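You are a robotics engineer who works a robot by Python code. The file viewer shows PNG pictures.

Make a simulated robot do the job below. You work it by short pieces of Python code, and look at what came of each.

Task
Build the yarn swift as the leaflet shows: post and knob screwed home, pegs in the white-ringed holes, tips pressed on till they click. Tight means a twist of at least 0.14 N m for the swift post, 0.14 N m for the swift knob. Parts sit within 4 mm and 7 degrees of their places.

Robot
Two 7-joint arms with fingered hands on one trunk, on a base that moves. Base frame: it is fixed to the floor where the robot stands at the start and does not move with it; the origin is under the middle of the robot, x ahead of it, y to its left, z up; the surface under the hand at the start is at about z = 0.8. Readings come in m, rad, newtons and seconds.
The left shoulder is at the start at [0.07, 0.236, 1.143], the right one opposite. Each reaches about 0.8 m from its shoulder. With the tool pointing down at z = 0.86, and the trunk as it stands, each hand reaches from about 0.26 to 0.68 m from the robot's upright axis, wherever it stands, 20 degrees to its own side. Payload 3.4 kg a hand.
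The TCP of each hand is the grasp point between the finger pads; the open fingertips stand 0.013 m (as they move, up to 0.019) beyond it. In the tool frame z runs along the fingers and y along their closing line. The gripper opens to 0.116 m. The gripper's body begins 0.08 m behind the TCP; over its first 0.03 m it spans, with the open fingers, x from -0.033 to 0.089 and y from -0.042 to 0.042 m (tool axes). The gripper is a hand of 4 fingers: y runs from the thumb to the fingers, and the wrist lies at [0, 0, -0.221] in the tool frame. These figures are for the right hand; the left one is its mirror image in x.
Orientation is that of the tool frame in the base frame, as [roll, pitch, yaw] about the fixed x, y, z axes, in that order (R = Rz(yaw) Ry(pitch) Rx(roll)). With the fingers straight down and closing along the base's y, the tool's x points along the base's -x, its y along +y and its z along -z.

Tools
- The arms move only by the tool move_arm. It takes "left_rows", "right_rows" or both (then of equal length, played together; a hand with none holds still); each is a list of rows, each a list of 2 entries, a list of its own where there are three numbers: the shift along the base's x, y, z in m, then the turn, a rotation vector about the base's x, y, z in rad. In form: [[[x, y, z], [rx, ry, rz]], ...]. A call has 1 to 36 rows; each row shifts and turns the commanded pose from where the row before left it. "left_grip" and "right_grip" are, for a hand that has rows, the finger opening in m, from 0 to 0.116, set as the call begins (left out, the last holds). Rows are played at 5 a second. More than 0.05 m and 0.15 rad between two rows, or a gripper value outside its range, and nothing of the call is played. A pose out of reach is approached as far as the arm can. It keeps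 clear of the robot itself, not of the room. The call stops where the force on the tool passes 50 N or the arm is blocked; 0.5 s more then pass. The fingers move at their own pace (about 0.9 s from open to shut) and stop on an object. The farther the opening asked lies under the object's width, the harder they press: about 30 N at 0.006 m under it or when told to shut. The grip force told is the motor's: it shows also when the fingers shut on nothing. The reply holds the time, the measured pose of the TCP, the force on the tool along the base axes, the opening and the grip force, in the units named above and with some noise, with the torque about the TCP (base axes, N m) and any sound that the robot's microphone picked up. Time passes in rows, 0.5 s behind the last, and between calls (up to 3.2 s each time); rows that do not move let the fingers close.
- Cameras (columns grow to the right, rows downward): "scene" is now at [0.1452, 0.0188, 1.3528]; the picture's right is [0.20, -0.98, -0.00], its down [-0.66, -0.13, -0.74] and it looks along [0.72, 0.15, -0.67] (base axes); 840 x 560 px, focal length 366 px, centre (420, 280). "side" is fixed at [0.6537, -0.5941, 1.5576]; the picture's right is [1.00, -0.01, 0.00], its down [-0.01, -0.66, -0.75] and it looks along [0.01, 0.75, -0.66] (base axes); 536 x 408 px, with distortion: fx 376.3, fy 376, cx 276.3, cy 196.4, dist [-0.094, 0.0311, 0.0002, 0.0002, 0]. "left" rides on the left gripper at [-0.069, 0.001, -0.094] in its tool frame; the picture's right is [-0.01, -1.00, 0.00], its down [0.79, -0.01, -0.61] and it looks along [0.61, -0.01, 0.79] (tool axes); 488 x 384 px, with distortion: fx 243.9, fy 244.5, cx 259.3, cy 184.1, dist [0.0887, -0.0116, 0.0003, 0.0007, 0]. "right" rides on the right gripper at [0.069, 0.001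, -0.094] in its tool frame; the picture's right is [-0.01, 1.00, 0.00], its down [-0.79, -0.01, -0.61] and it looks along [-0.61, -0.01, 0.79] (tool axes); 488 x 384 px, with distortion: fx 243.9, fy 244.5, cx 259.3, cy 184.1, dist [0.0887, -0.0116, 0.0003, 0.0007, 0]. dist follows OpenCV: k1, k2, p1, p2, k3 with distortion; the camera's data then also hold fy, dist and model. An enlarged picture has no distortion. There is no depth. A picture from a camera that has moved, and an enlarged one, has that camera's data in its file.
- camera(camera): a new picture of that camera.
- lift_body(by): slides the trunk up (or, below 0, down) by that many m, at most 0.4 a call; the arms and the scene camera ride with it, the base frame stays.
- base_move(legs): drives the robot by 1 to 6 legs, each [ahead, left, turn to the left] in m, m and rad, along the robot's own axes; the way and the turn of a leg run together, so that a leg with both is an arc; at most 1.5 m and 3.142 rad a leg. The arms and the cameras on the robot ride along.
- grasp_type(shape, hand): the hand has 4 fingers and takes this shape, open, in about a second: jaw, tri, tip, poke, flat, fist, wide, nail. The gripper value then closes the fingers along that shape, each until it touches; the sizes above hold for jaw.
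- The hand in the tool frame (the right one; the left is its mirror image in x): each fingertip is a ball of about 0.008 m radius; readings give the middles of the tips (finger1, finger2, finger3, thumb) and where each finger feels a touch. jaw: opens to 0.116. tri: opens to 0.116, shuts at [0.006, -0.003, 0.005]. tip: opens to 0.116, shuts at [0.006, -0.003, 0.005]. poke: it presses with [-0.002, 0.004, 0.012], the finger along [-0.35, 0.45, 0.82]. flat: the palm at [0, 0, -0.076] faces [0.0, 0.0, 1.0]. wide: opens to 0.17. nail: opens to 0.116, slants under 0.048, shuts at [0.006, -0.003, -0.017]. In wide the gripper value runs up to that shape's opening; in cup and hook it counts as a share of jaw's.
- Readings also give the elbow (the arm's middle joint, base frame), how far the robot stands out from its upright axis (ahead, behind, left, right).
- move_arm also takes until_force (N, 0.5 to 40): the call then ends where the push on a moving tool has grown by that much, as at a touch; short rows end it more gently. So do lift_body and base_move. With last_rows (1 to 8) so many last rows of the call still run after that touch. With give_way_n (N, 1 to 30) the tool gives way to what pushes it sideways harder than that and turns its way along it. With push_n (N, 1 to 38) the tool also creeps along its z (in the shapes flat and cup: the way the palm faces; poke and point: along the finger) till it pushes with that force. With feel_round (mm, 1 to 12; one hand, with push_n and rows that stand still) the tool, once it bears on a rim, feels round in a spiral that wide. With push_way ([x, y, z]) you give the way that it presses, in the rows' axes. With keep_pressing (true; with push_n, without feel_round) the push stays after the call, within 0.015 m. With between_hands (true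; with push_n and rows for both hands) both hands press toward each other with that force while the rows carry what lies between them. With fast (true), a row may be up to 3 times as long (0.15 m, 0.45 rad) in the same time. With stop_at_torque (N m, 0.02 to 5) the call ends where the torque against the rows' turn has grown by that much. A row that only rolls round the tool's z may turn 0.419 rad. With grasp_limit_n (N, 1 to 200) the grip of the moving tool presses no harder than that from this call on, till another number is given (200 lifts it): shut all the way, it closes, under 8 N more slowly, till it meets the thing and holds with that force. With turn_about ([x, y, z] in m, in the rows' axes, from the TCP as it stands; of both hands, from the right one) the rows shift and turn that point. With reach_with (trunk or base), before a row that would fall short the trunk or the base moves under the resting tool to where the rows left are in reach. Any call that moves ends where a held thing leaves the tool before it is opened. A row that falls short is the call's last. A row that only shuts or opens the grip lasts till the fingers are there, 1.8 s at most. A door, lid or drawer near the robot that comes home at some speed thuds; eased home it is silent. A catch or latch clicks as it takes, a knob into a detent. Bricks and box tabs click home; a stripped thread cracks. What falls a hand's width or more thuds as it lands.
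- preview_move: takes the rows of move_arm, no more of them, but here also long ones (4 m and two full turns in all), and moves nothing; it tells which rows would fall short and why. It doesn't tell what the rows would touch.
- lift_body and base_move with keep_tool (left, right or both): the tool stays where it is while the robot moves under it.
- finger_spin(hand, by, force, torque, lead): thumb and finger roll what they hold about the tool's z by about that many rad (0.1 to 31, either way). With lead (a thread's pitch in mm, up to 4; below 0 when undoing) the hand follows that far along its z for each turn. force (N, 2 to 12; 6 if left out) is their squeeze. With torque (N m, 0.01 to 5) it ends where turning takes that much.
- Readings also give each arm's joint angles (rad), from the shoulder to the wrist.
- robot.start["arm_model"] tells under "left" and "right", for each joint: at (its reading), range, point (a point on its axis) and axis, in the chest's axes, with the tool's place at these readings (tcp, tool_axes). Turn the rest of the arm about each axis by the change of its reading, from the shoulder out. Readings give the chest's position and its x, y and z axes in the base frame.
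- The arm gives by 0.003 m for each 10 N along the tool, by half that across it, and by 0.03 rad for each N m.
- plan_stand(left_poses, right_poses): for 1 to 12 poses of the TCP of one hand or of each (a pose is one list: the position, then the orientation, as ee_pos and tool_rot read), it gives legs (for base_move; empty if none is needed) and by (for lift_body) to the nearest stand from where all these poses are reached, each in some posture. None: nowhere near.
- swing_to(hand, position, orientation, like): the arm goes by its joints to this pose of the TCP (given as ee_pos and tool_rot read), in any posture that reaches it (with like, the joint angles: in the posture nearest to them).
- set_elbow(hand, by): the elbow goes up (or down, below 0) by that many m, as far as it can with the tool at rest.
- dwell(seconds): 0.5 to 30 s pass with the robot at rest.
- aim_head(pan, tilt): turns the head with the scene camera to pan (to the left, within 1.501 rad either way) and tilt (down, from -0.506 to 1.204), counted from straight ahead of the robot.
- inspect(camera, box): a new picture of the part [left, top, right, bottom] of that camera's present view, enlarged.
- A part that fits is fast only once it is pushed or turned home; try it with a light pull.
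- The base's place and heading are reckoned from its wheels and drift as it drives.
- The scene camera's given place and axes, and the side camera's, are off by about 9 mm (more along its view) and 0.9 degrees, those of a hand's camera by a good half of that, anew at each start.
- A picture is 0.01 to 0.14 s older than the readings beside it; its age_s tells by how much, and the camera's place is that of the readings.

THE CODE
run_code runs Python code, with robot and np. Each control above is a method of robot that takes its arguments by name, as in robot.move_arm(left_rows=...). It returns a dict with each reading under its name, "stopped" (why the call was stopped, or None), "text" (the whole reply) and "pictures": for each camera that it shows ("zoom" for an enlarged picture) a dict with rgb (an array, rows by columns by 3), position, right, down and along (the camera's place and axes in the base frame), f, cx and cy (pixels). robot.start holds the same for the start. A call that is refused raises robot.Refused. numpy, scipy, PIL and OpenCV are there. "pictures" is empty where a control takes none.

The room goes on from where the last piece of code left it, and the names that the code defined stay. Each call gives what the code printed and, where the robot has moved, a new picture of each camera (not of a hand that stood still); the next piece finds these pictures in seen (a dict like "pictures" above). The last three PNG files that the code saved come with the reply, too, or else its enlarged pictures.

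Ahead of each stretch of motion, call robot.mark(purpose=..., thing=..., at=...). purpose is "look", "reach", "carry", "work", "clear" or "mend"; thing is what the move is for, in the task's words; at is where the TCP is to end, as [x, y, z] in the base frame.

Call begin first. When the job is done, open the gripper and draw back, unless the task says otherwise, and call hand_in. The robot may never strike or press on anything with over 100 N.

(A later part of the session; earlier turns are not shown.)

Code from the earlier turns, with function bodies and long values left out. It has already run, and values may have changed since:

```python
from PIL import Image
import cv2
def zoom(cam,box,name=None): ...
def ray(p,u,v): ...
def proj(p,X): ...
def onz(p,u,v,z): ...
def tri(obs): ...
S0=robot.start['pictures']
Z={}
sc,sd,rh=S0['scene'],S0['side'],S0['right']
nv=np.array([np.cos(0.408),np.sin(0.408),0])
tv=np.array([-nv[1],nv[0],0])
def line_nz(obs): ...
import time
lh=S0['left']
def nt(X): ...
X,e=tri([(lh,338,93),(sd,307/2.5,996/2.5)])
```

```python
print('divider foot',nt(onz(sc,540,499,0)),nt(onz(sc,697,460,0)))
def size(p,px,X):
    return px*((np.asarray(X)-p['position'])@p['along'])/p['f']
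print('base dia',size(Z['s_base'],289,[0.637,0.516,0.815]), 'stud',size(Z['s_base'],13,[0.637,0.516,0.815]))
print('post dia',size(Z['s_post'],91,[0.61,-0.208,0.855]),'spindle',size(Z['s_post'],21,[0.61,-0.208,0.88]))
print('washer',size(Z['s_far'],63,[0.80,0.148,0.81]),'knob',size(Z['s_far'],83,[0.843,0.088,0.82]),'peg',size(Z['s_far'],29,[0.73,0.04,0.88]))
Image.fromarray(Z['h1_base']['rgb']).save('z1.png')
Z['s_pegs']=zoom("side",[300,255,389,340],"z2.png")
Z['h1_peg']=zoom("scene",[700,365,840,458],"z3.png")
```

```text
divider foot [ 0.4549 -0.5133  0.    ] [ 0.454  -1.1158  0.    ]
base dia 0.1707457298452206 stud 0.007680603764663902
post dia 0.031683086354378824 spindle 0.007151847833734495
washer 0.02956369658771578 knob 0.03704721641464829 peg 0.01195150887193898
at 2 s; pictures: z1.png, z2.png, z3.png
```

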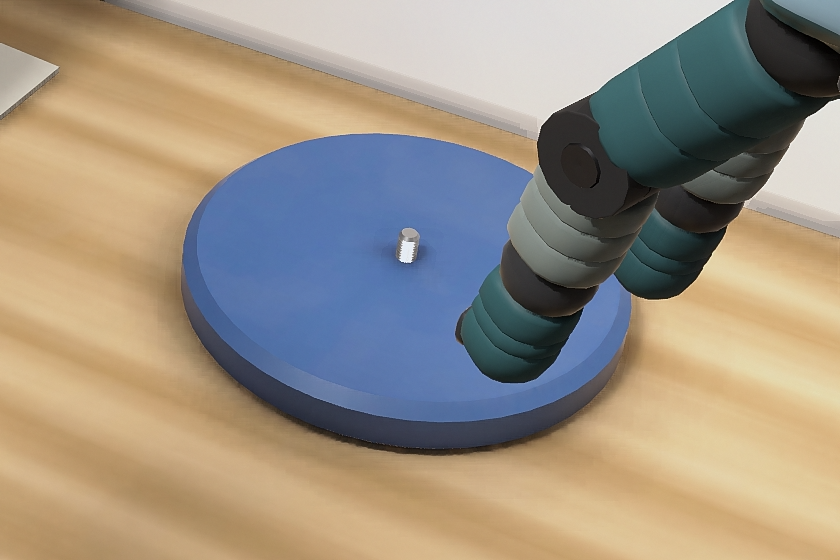

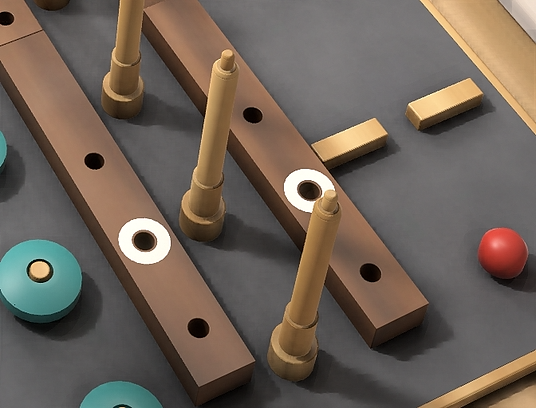

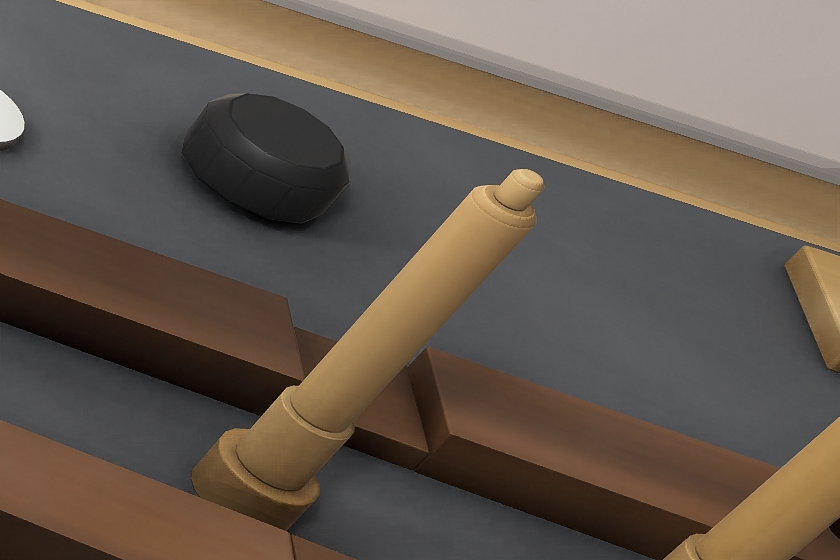

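```python
from scipy.spatial.transform import Rotation as Ro, Slerp
from scipy.optimize import least_squares
AM=robot.start['arm_model']
def fk(h,q):
    m=AM[h];R=np.eye(3);t=np.zeros(3);P=[]
    for i in range(7):
        p=R@np.array(m['point'][i])+t;a=R@np.array(m['axis'][i]);a/=np.linalg.norm(a)
        P.append(p)
        Ri=Ro.from_rotvec(a*(q[i]-m['at'][i])).as_matrix()
        R=Ri@R;t=Ri@(t-p)+p
    return R@np.array(m['tcp'])+t,R@np.array(m['tool_axes']).T,np.array(P)
def Rz(a): return Ro.from_rotvec([0,0,a]).as_matrix()
def Rdown(yaw,tilt=0,tdir=0):
    # yaw: azimuth in which the right hand camera looks (tool -x); tilt: fingers lean toward azimuth tdir
    R=Rz(yaw)@np.diag([-1.,1,-1])
    ax=np.array([np.sin(tdir),-np.cos(tdir),0])
    return Ro.from_rotvec(ax*tilt).as_matrix()@R
def ik(h,p,R,stand,zc=1.1433,q0=None):
    # stand=(x,y,heading)
    Rb=Rz(stand[2]);pc=Rb.T@(np.array(p)-np.array([stand[0],stand[1],zc]));Rc=Rb.T@R
    lo,hi=np.array(AM[h]['range']).T
    q0=np.array(AM[h]['at'] if q0 is None else q0)
    def f(q):
        a,b,P=fk(h,q)
        return np.r_[(a-pc)*100,Ro.from_matrix(b@Rc.T).as_rotvec()*20,0.02*(q-q0)[:6]]
    best=None
    for q7 in (q0[6],-2,0,2):
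        s=least_squares(f,np.clip(np.r_[q0[:6],q7],lo+.021,hi-.021),bounds=(lo+.02,hi-.02))
        if best is None or s.cost<best.cost: best=s
        if s.cost<0.003:break
    e=f(best.x);P=fk(h,best.x)[2]
    return best.x,np.linalg.norm(e[:3])/100,np.linalg.norm(e[3:6])/20,Rb@P[3]+np.array([stand[0],stand[1],zc])
def W(n,t,z): return nv*n+tv*t+np.array([0,0,z])
TH=0.408
B=(*W(0.12,-0.04,0)[:2],TH+0.436)
T={'post':(0.478,-0.433,.85,0),'w_near':(.513,-.13,.82,0),'w_far':(.797,-.183,.81,0),'knob':(.809,-.254,.82,0),'tipfar':(.793,-.492,.82,0),
'armF':(.728,-.27,.82,0),'peg4':(.685,-.5,.9,0),'teal4':(.595,-.52,.82,0),'ctr':(.53,.1,.86,.4),'ctrhi':(.53,.1,.95,.4),'FL':(.636,.206,1.0,.8),'NL':(.424,.206,1.0,.8),'NR':(.424,-.006,1.0,.8),'FR':(.636,-.006,1.0,.8)}
for zc in (1.1433,1.22):
  print('zc',zc)
  for k,(n,t,z,y) in T.items():
    q,e,er,el=ik('right',W(n,t,z),Rdown(TH+y),B,zc)
    print(k,np.round(q,2),round(e,4),round(er,3),np.round(nt(el),2))
```

```text
zc 1.1433
post [ 1.49  2.45 -1.8   2.28 -1.71  1.31  1.85] 0.0 0.0 [ 0.19 -0.49  1.15]
w_near [ 0.34  1.2  -0.68  2.37 -2.04  1.61  2.98] 0.0 0.0 [ 0.44 -0.43  1.04]
w_far [ 1.16  0.87 -1.24  1.03 -1.8   1.45  2.14] 0.0 0.0 [ 0.53 -0.32  1.07]
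knob [ 1.16  0.96 -1.22  0.95 -1.77  1.45  1.97] 0.0 0.0 [ 0.52 -0.34  1.08]
tipfar [ 1.23  0.99 -1.21  0.2  -1.68  1.39  1.19] 0.003 0.016 [ 0.52 -0.35  1.1 ]
armF [ 1.14  1.31 -1.37  1.5  -1.67  1.36  2.2 ] 0.0 0.0 [ 0.47 -0.42  1.11]
peg4 [ 1.43  1.73 -1.53  1.33 -1.53  1.48  1.61] 0.0 0.0 [ 0.38 -0.48  1.15]
teal4 [ 1.46  2.   -1.82  1.61 -1.53  1.21  1.6 ] 0.0 0.0 [ 0.31 -0.5   1.15]
ctr [ 1.23  0.44 -1.38  1.74 -1.87  1.66  2.87] 0.0 0.0 [ 0.54 -0.2   1.06]
ctrhi [ 1.37  0.42 -1.26  1.76 -1.71  1.82  2.9 ] 0.0 0.0 [ 0.55 -0.2   1.1 ]
FL [ 1.61 -0.12 -1.26  0.65 -1.79  1.79  1.96] 0.0 0.0 [ 0.5  -0.06  1.16]
NL [ 1.5  -0.05 -1.27  1.5  -1.66  1.87  2.73] 0.0 0.0 [ 0.51 -0.07  1.13]
NR [ 1.39  0.66 -1.11  2.36 -1.42  1.92  2.9 ] 0.0 0.0 [ 0.55 -0.26  1.11]
FR [ 1.42  0.73 -1.15  1.69 -1.64  1.91  2.13] 0.0 0.0 [ 0.55 -0.28  1.12]
zc 1.22
post [ 1.31  2.26 -1.99  2.16 -1.8   0.97  1.94] 0.0 0.0 [ 0.24 -0.5   1.25]
w_near [ 0.42  1.18 -0.99  2.22 -2.19  1.4   2.98] 0.0 0.0 [ 0.44 -0.42  1.11]
w_far [ 1.06  0.75 -1.25  0.82 -1.82  1.3   2.06] 0.0 0.0 [ 0.53 -0.29  1.12]
knob [ 1.06  0.83 -1.22  0.74 -1.77  1.3   1.88] 0.0 0.0 [ 0.52 -0.32  1.13]
tipfar [ 1.01  0.95 -1.06  0.2  -1.68  1.21  1.19] 0.0119 0.061 [ 0.51 -0.35  1.14]
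armF [ 0.99  1.21 -1.38  1.37 -1.7   1.19  2.17] 0.0 0.0 [ 0.48 -0.4   1.16]
peg4 [ 1.28  1.67 -1.64  1.27 -1.43  1.23  1.58] 0.0 0.0 [ 0.4  -0.48  1.22]
teal4 [ 1.28  1.84 -1.96  1.47 -1.4   0.91  1.57] 0.0 0.0 [ 0.35 -0.49  1.22]
ctr [ 1.12  0.42 -1.47  1.65 -1.98  1.52  2.83] 0.0 0.0 [ 0.53 -0.2   1.11]
ctrhi [ 1.25  0.44 -1.37  1.75 -1.84  1.69  2.88] 0.0 0.0 [ 0.54 -0.2   1.14]
FL [ 1.46 -0.08 -1.31  0.73 -1.84  1.67  1.98] 0.0 0.0 [ 0.5  -0.07  1.2 ]
NL [ 1.37 -0.02 -1.38  1.53 -1.78  1.76  2.72] 0.0 0.0 [ 0.51 -0.08  1.17]
NR [ 1.27  0.72 -1.3   2.4  -1.68  1.78  2.85] 0.0 0.0 [ 0.54 -0.28  1.16]
FR [ 1.3   0.77 -1.23  1.73 -1.74  1.75  2.12] 0.0 0.0 [ 0.54 -0.29  1.17]
at 2 s; pictures: none, as the robot has not moved
```

```python
ST={'r':robot.start}; LOG=[]
def upd(r,show=True):
    ST['r']=r; LOG.append({k:v for k,v in r.items() if k!='pictures'})
    if show:
        print('t',r.get('clock'),'stopped:',r.get('stopped'))
        extra=[l for l in r['text'].split('\n') if not l.startswith(('clock','left_','right_','trunk tr','robot x','stands out','chest','head pan'))]
        if extra: print('  >>',' | '.join(extra))
        for h in (('left','right') if show is True else (show,)):
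            print(' ',h,'ntz',nt(r[h+'_ee_pos']),'ytilt',np.round(ydesc(h),3),'F',r[h+'_wrist_force'],'M',r[h+'_moment'],'gap',r[h+'_finger_gap'],'grip',r[h+'_finger_force'],'q',np.round(r[h+'_joint angles'],2))
    return r
def pose(h,r=None):
    r=r or ST['r']; return np.array(r[h+'_ee_pos'],float),Ro.from_euler('xyz',r[h+'_tool_rot']).as_matrix()
def ydesc(h):
    p,R=pose(h); c=-R[:,0] if h=='right' else R[:,0]
    return np.array([(np.arctan2(c[1],c[0])-TH+np.pi)%(2*np.pi)-np.pi,R[:,2]@nv,R[:,2]@tv])
def RT(h,yaw,tilt=0,tdir=0):
    # yaw, tdir from the table normal; yaw = way the hand's camera looks
    return Rdown(TH+yaw+(0 if h=='right' else np.pi),tilt,TH+tdir)
def dense(p0,R0,wps,blend=0.05):
    # wps: list of (p,R or None); corners rounded
    P=[np.array(p0,float)]+[np.array(w[0],float) for w in wps]
    Rs=[R0]+[w[1] for w in wps]
    L=[max(np.linalg.norm(P[i+1]-P[i]),1e-4) for i in range(len(P)-1)]
    cum=np.r_[0,np.cumsum(L)]
    ks=[i for i,R in enumerate(Rs) if R is not None]
    if ks[-1]!=len(P)-1: Rs[-1]=Rs[ks[-1]];ks.append(len(P)-1)
    sl=Slerp(cum[ks],Ro.from_matrix([Rs[i] for i in ks]))
    s=np.unique(np.concatenate([np.linspace(cum[i],cum[i+1],200) for i in range(len(L))]))
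    pos=np.stack([np.interp(s,cum,[p[j] for p in P]) for j in range(3)],1)
    for i in range(1,len(P)-1):
        b=wps[i-1][2] if len(wps[i-1])>2 else blend
        b1=min(b,L[i-1]*(0.5 if i>1 else 0.9));b2=min(b,L[i]*(0.5 if i<len(P)-2 else 0.9))
        if b<=0: continue
        a=P[i]+(P[i-1]-P[i])/L[i-1]*b1;c=P[i]+(P[i+1]-P[i])/L[i]*b2
        m=(s>cum[i]-b1)&(s<cum[i]+b2);u=((s[m]-cum[i]+b1)/(b1+b2))[:,None]
        pos[m]=(1-u)**2*a+2*u*(1-u)*P[i]+u**2*c
    return pos,sl(np.clip(s,0,cum[-1]))
def cost_of(pos,rot,v,w):
    dp=np.linalg.norm(np.diff(pos,axis=0),axis=1);dr=(rot[1:]*rot[:-1].inv()).magnitude()
    return np.r_[0,np.cumsum(np.maximum(np.maximum(dp/v,dr/w),1e-9))]
def sample(pos,rot,c,N,ease=2.0):
    tt=np.arange(N)+0.5; sp=np.minimum(1,np.minimum(tt,N-tt)/ease) if ease>0 else np.ones(N)
    u=np.r_[0,np.cumsum(sp)];u=u/u[-1]*c[-1]
    pp=np.stack([np.interp(u,c,pos[:,j]) for j in range(3)],1);rr=Slerp(c,rot)(np.clip(u,0,c[-1]))
    return [[(pp[i+1]-pp[i]).tolist(),(rr[i+1]*rr[i].inv()).as_rotvec().tolist()] for i in range(N)],pp,rr
def plan(v=0.04,w=0.135,ease=2.0,blend=0.05,minrows=1,**hw):
    D={};N=minrows
    for h,wps in hw.items():
        pos,rot=dense(*pose(h),wps,blend);c=cost_of(pos,rot,v,w);D[h]=(pos,rot,c)
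        N=max(N,int(np.ceil(c[-1]+ease)))
    out={};ST['path']={}
    for h,(pos,rot,c) in D.items():
        out[h+'_rows'],pp,rr=sample(pos,rot,c,N,ease);ST['path'][h]=(pp,rr)
    return out
def prev(rows):
    n=len(next(iter(rows.values())));print('rows',n)
    if n>36:
        rows={k:[[np.sum([x[0] for x in v[i:i+2]],0).tolist(),(Ro.from_rotvec(v[i+1][1])*Ro.from_rotvec(v[i][1])).as_rotvec().tolist() if i+1<n else v[i][1]] for i in range(0,n,2)] for k,v in rows.items()}
    print(robot.preview_move(**rows)['text'])
def run(rows,show=True,**kw):
    n=len(next(iter(rows.values())))
    for i in range(0,n,36):
        r=robot.move_arm(**{k:v[i:i+36] for k,v in rows.items()},**kw)
        if r['stopped']: break
    return upd(r,show)
upd(robot.dwell(seconds=0.5)) if False else None
ST['r']=dict(robot.start)
print(ydesc('left'),ydesc('right'))
A=(*W(0.12,-0.04,0)[:2],0.0)
for y in (-1.57,-0.8,0,0.8,1.57):
    print(y,ik('left',W(.79,.221,.835),RT('left',y),A),ik('left',W(.53,.1,.835),RT('left',y),A)[:3])
```

```text
[ 2.7362  0.0007 -0.0009] [-0.4096  0.0012  0.0001]
-1.57 (array([ 1.3613,  1.0931, -1.5498,  1.0558, -1.5729,  1.3826,  0.3705]), np.float64(2.8519095250473024e-07), np.float64(6.449076039554759e-07), array([0.3407, 0.4764, 1.1133])) (array([ 1.3436,  1.4832, -1.6791,  2.3587, -1.8238,  1.3529,  1.3129]), np.float64(2.5269977393544657e-07), np.float64(1.9992620541690604e-06))
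-0.8 (array([ 1.3613,  1.093 , -1.5498,  1.0557, -1.5729,  1.3826,  1.1404]), np.float64(2.852490574611663e-07), np.float64(6.452439087996011e-07), array([0.3407, 0.4764, 1.1133])) (array([ 1.3436,  1.4833, -1.6791,  2.3587, -1.8238,  1.3529,  2.0829]), np.float64(2.526995286715613e-07), np.float64(1.9992915310959175e-06))
0 (array([ 1.3613,  1.0931, -1.5498,  1.0557, -1.5729,  1.3826,  1.9404]), np.float64(2.852256650392959e-07), np.float64(6.450874495053712e-07), array([0.3407, 0.4764, 1.1133])) (array([ 1.3436,  1.4834, -1.6792,  2.3587, -1.8238,  1.3529,  2.8828]), np.float64(2.5271392985775723e-07), np.float64(1.999492437370422e-06))
0.8 (array([ 1.3613,  1.0932, -1.5498,  1.0558, -1.5729,  1.3826,  2.7405]), np.float64(2.8509326964702557e-07), np.float64(6.446183945679424e-07), array([0.3407, 0.4764, 1.1133])) (array([ 1.3436,  1.4834, -1.6792,  2.3588, -1.8238,  1.3529, -2.6003]), np.float64(2.5274346382555615e-07), np.float64(1.9997240747249526e-06))
1.57 (array([ 1.3613,  1.0933, -1.5498,  1.056 , -1.5729,  1.3826, -2.7726]), np.float64(2.8504301872583355e-07), np.float64(6.438510028510301e-07), array([0.3406, 0.4764, 1.1133])) (array([ 1.3436,  1.4834, -1.6792,  2.3588, -1.8238,  1.3529, -1.8303]), np.float64(2.5275984441003236e-07), np.float64(1.9998702291876445e-06))
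at 2 s; pictures: none, as the robot has not moved
```

```python
dA=W(0.12,-0.04,0)-np.array([0.0003,-0.0023,0]);print(dA)
pl=W(.745,.225,.93)-dA
rel=Rz(-B[2])@(W(.478,-.433,1.0)-np.array([B[0],B[1],0]));print(rel)
pr=rel+np.array([0.0,0,0])
rows=plan(left=[(pl,RT('left',-1.4))],right=[(np.array([0.42,-0.38,1.03]),None,0.12),(pr,Rdown(TH+0.0-B[2]))])
prev(rows)
robot.mark(purpose="reach",thing="swift base",at=pl.tolist())
r=upd(robot.grasp_type(shape="tri",hand="left"),'left');print(r['left_fingertips'])
```

```text
[0.1257 0.0132 0.    ]
[ 0.1585 -0.5074  1.    ]
rows 18
every row is in reach
left fingertips at the last pose, as now bent (base frame): [[0.402, 0.469, 0.925], [0.422, 0.437, 0.925], [0.533, 0.509, 0.925], [0.512, 0.541, 0.925]]
right fingertips at the last pose, as now bent (base frame): [[0.168, -0.44, 0.994], [0.203, -0.456, 0.995], [0.147, -0.576, 0.995], [0.113, -0.559, 0.994]]
t 2.4 stopped: None
  left ntz [0.4114 0.021  1.1162] ytilt [ 2.736 -0.002 -0.001] F [0.1, 0.3, -0.2] M [0.03, 0.0, 0.01] gap 0.1159 grip 0.0 q [ 1.84  0.89 -1.21  2.01 -1.15  1.99 -0.32]
[[-0.0196, 0.0655, 0.0052], [0.0183, 0.0657, 0.0051], [0.0186, -0.0666, 0.0053], [-0.0192, -0.0664, 0.0052]]
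at 2 s; pictures: scene, side
```

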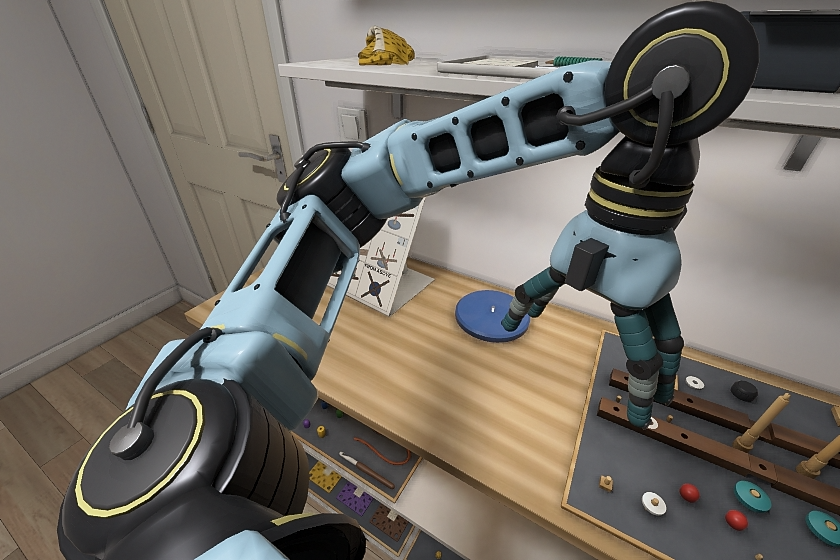

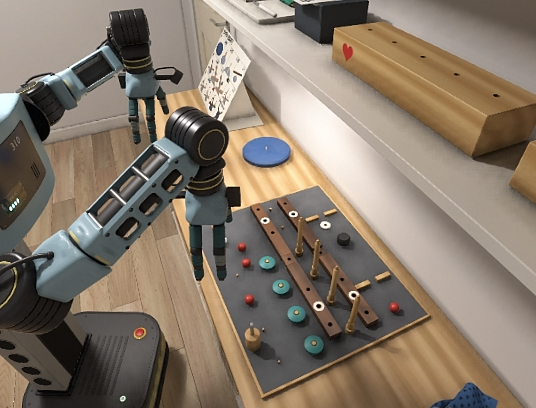

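```python
import pickle
SZ={'scene':(840,560),'side':(536,408),'left':(488,384),'right':(488,384)}
PIC={}
def hires(cam,k=4,box=None,name=None):
    w,h=SZ[cam];box=box or [0,0,w,h]
    c=robot.camera(camera=cam);c0=c['pictures'][cam]
    tw,th=w/k,h/k
    nx=max(1,int(np.ceil((box[2]-box[0]-tw)/(tw*0.85)))+1);ny=max(1,int(np.ceil((box[3]-box[1]-th)/(th*0.85)))+1)
    xs=np.linspace(box[0],box[2]-tw,nx) if nx>1 else [np.clip((box[0]+box[2]-tw)/2,0,w-tw)]
    ys=np.linspace(box[1],box[3]-th,ny) if ny>1 else [np.clip((box[1]+box[3]-th)/2,0,h-th)]
    ts=[zoom(cam,[round(x),round(y),round(x+tw),round(y+th)]) for y in ys for x in xs]
    f=c0['f']*k
    ext=np.array([[(-t['cx'])/t['f'],(-t['cy'])/t['f'],(w-t['cx'])/t['f'],(h-t['cy'])/t['f']] for t in ts])
    x0,y0=ext[:,:2].min(0);x1,y1=ext[:,2:].max(0)
    Wd,Hd=int((x1-x0)*f),int((y1-y0)*f);cx,cy=-x0*f,-y0*f
    acc=np.zeros((Hd,Wd,3),np.float32);ws=np.zeros((Hd,Wd,1),np.float32)
    wt=np.outer(np.minimum(np.arange(h)+1,h-np.arange(h)),np.minimum(np.arange(w)+1,w-np.arange(w))).astype(np.float32)**2
    for t in ts:
        s=f/t['f'];M=np.array([[s,0,cx-s*t['cx']],[0,s,cy-s*t['cy']]])
        a=cv2.warpAffine(t['rgb'].astype(np.float32),M,(Wd,Hd),flags=cv2.INTER_CUBIC,borderMode=cv2.BORDER_REPLICATE)
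        b=cv2.warpAffine(wt,M,(Wd,Hd))[...,None];acc+=a*b;ws+=b
    P={key:np.mean([t[key] for t in ts+[c0]],0) for key in ('position','right','down','along')}
    P.update(rgb=np.clip(acc/np.maximum(ws,1e-6),0,255).astype(np.uint8),f=f,cx=cx,cy=cy,cam=cam,stand=ST.get('stand',0),read=dict(LOG[-1]) if LOG else None)
    P['spread']=(np.std([t['position'] for t in ts],0),np.std([t['along'] for t in ts],0))
    if name: PIC[name]=P
    return P
t0=time.time()
for cam,k,box,nm in (('right',4,[110,0,488,300],'r0'),('side',5,[150,100,450,408],'s0'),('scene',3,[420,260,840,560],'h0')):
    P=hires(cam,k,box,nm);print(nm,P['rgb'].shape,P['spread'],time.time()-t0);Image.fromarray(P['rgb']).save(nm+'.png')
```

```text
r0 (1171, 1463, 3) (array([0., 0., 0.]), array([0., 0., 0.])) 15.885700464248657
s0 (1601, 1585, 3) (array([0., 0., 0.]), array([0., 0., 0.])) 39.441879987716675
h0 (899, 1260, 3) (array([0., 0., 0.]), array([0., 0., 0.])) 47.613258838653564
at 2 s; pictures: r0.png, s0.png, h0.png
```

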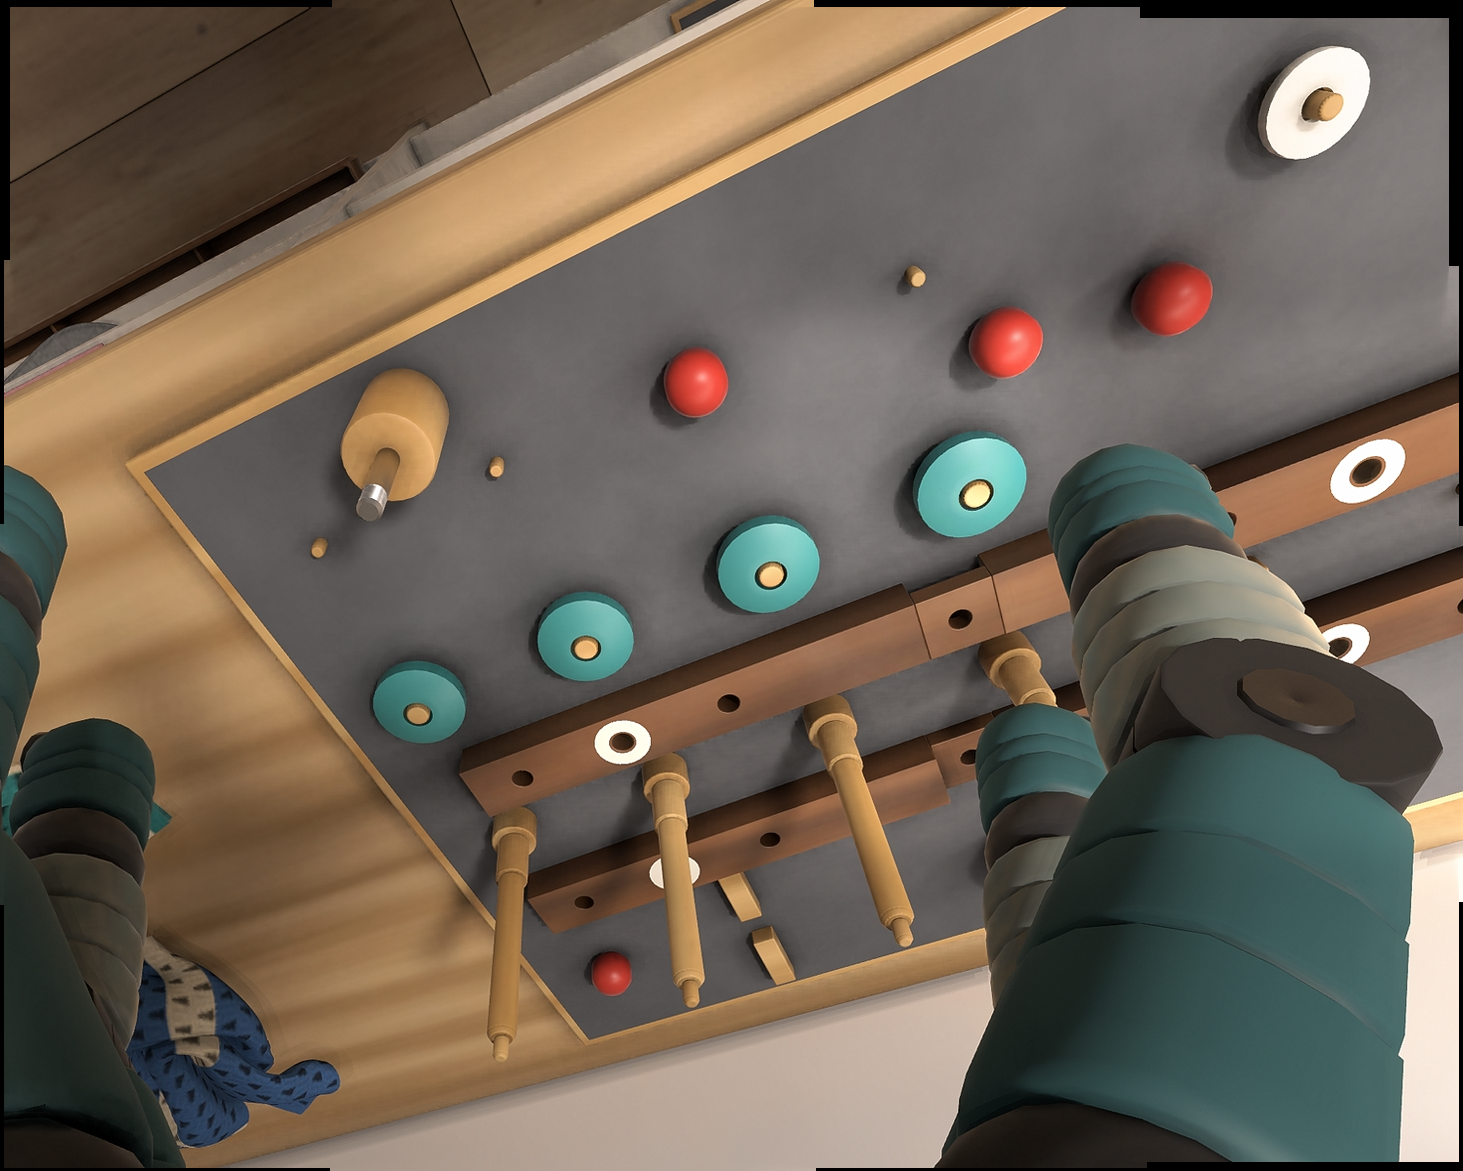

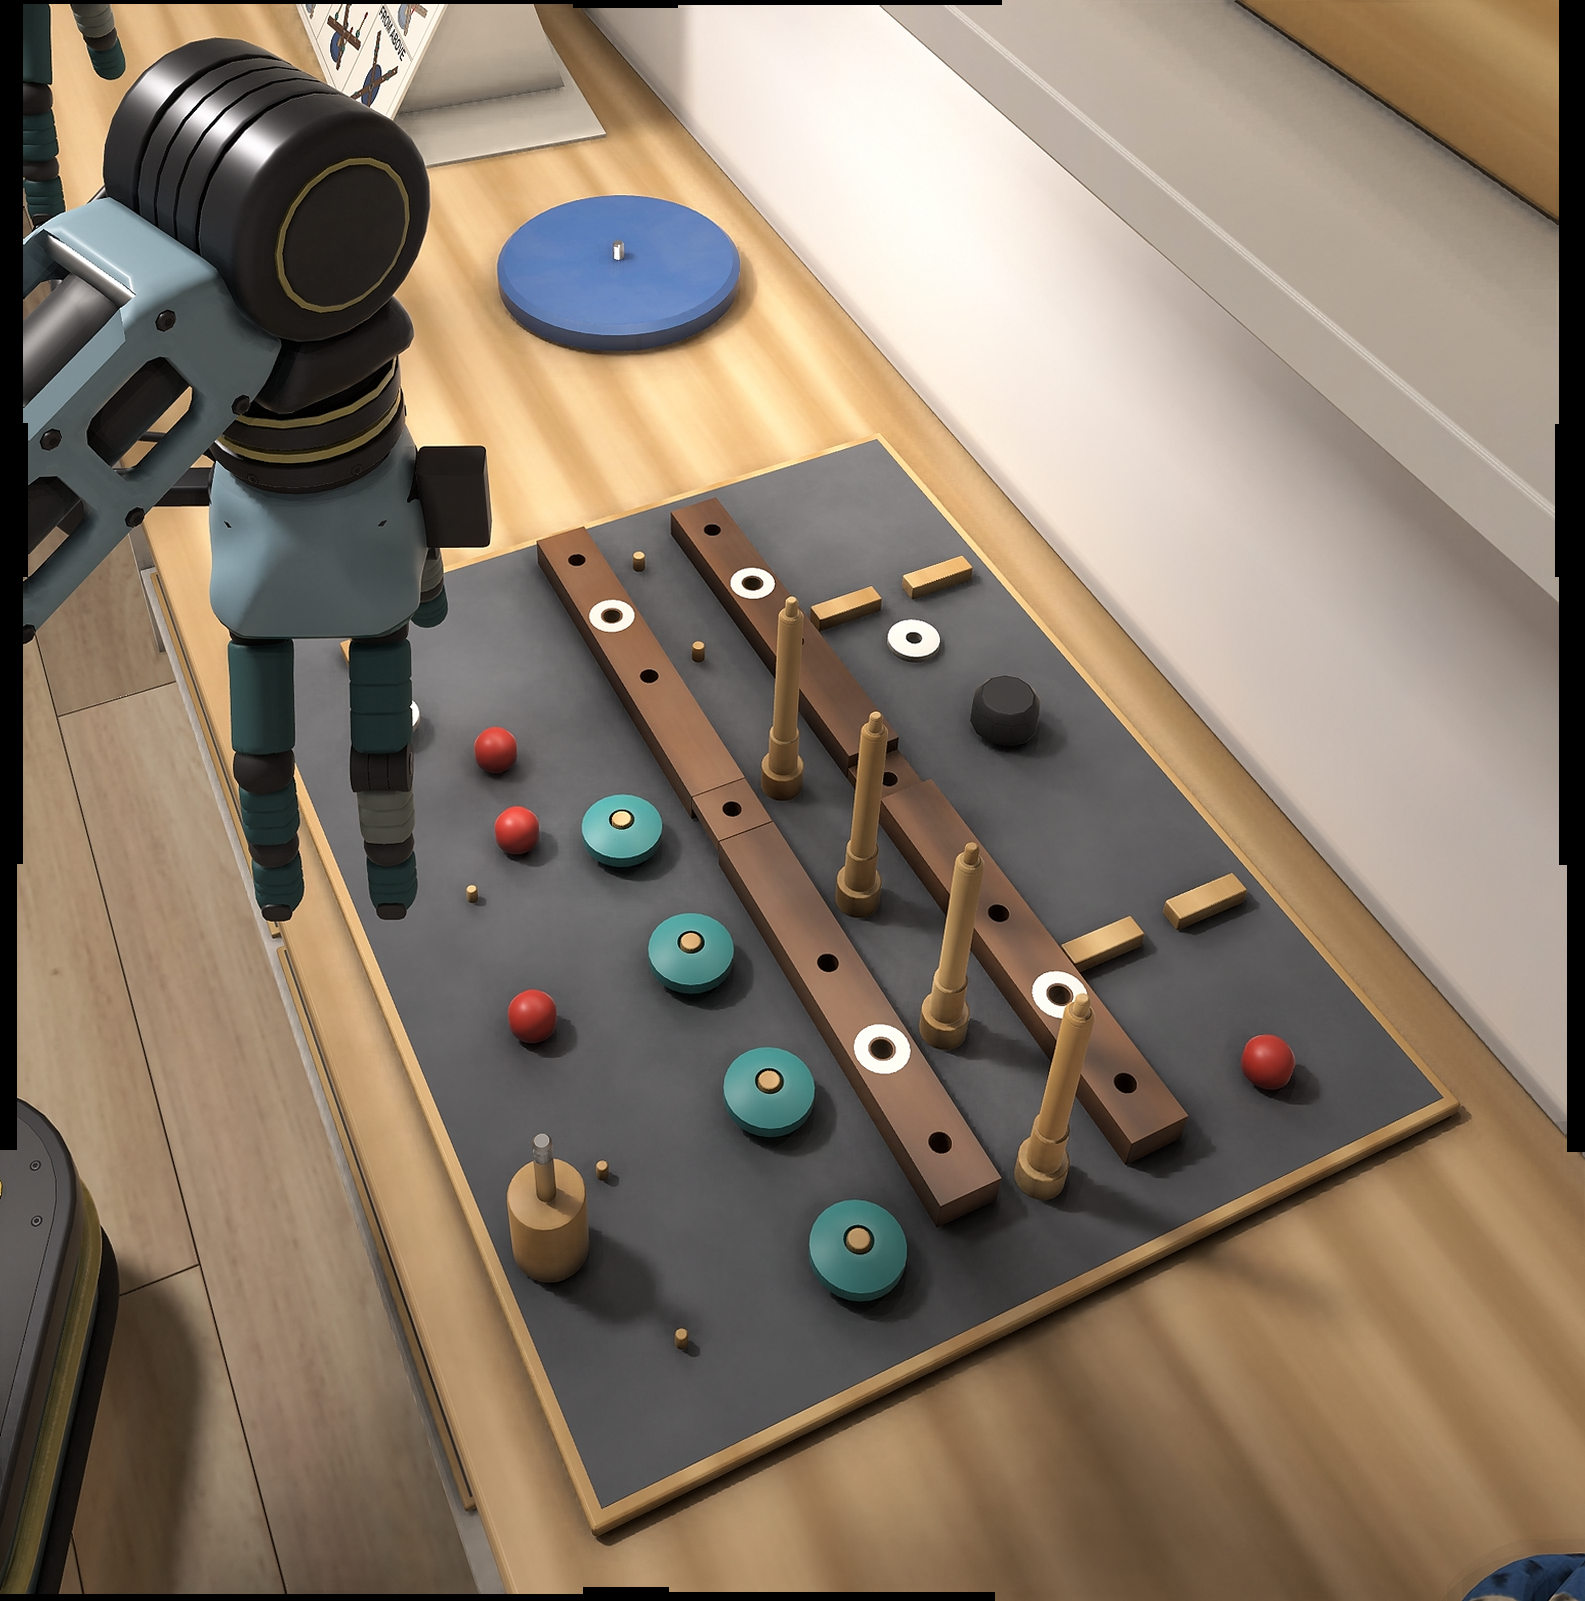

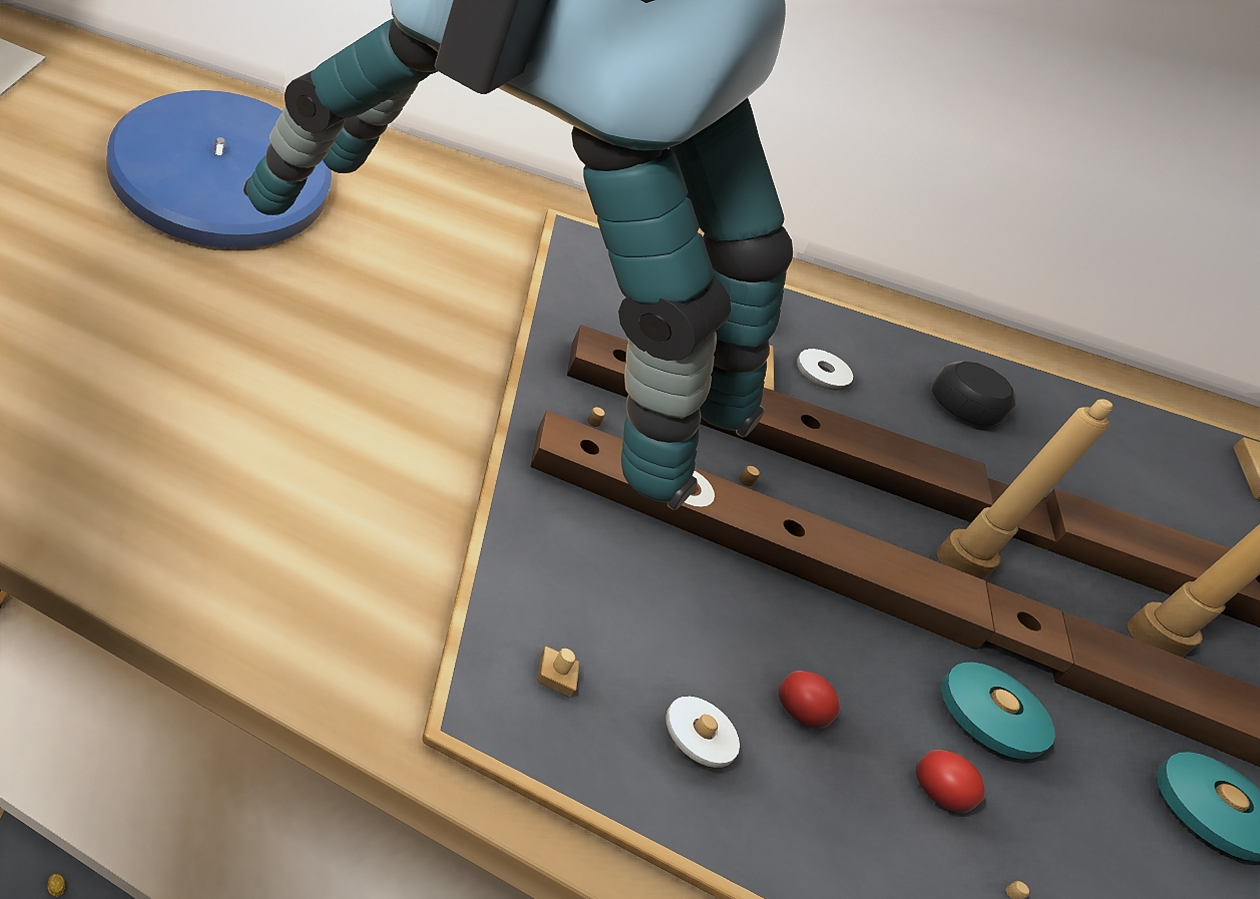

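```python
rows=plan(left=[(pl,RT('left',-1.4))],right=[(np.array([0.42,-0.38,1.03]),None,0.12),(pr,Rdown(TH+0.0-B[2]))])
r=run(rows,left_grip=0.04,right_grip=0.06);print(r['left_fingertips'],r['right_fingertips'])
```

```text
t 7.0 stopped: None
  >> left joints allow a turn about the tool's z of: [3.665, -2.269] | right joints allow a turn about the tool's z of: [1.222, -4.712]
  left ntz [0.6244 0.2632 0.9309] ytilt [-1.402 -0.001  0.008] F [-1.1, 0.1, 0.4] M [0.03, -0.02, -0.01] gap 0.0392 grip 0.1 q [ 1.64  1.33 -1.63  1.44 -1.56  1.59  0.7 ]
  right ntz [-0.0557 -0.5266  0.9979] ytilt [-0.844 -0.     0.001] F [0.3, 0.5, -0.9] M [-0.02, 0.0, -0.02] gap 0.0593 grip 0.0 q [ 1.52  2.49 -1.27  2.28 -1.36  1.74  1.82]
[[-0.019, 0.0284, 0.0048], [0.0179, 0.0281, 0.005], [0.0191, -0.0279, 0.0057], [-0.0196, -0.0278, 0.005]] [[0.0196, 0.0383, 0.0044], [-0.0189, 0.0377, 0.0041], [-0.0192, -0.0375, 0.0038], [0.0194, -0.0386, 0.0048]]
at 7 s; pictures: scene, right, left, side
```

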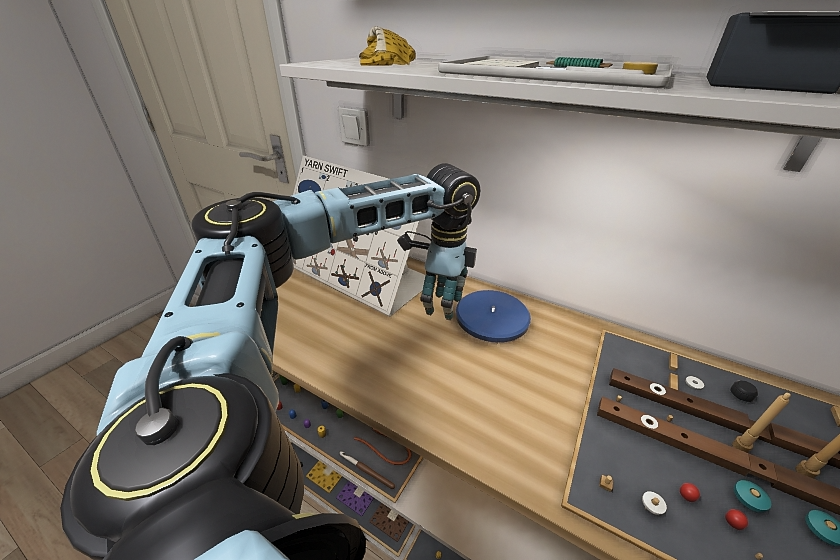

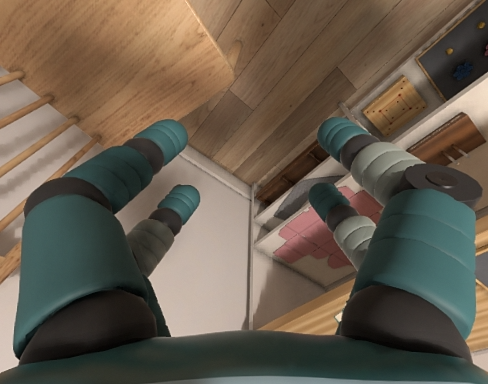

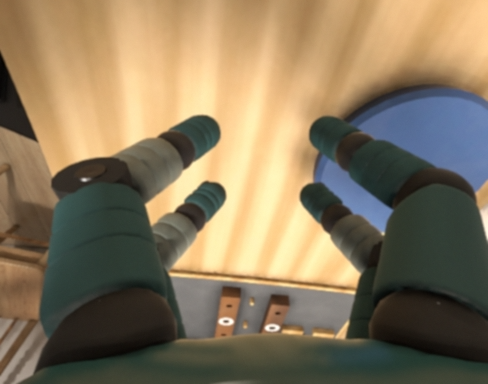

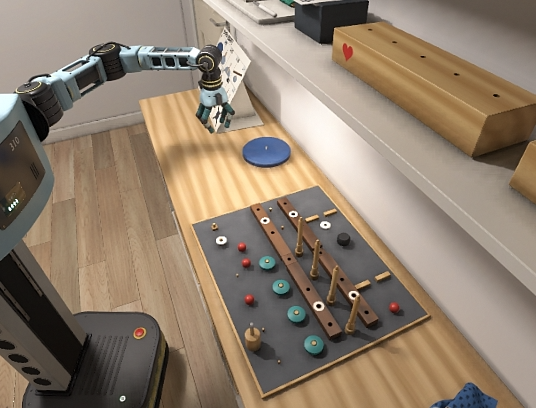

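```python
P=hires('right',4,[130,100,390,240],'r1');Image.fromarray(P['rgb']).save('z1.png')
P=hires('left',4,[140,70,488,340],'l1');Image.fromarray(P['rgb']).save('z2.png')
P=hires('scene',6,[285,150,425,320],'h1leaf');Image.fromarray(P['rgb']).save('z3.png')
P=hires('scene',3,[420,260,840,560],'h1')
P=hires('side',5,[180,200,290,280],'s1')
```

```text
at 7 s; pictures: z1.png, z2.png, z3.png
```

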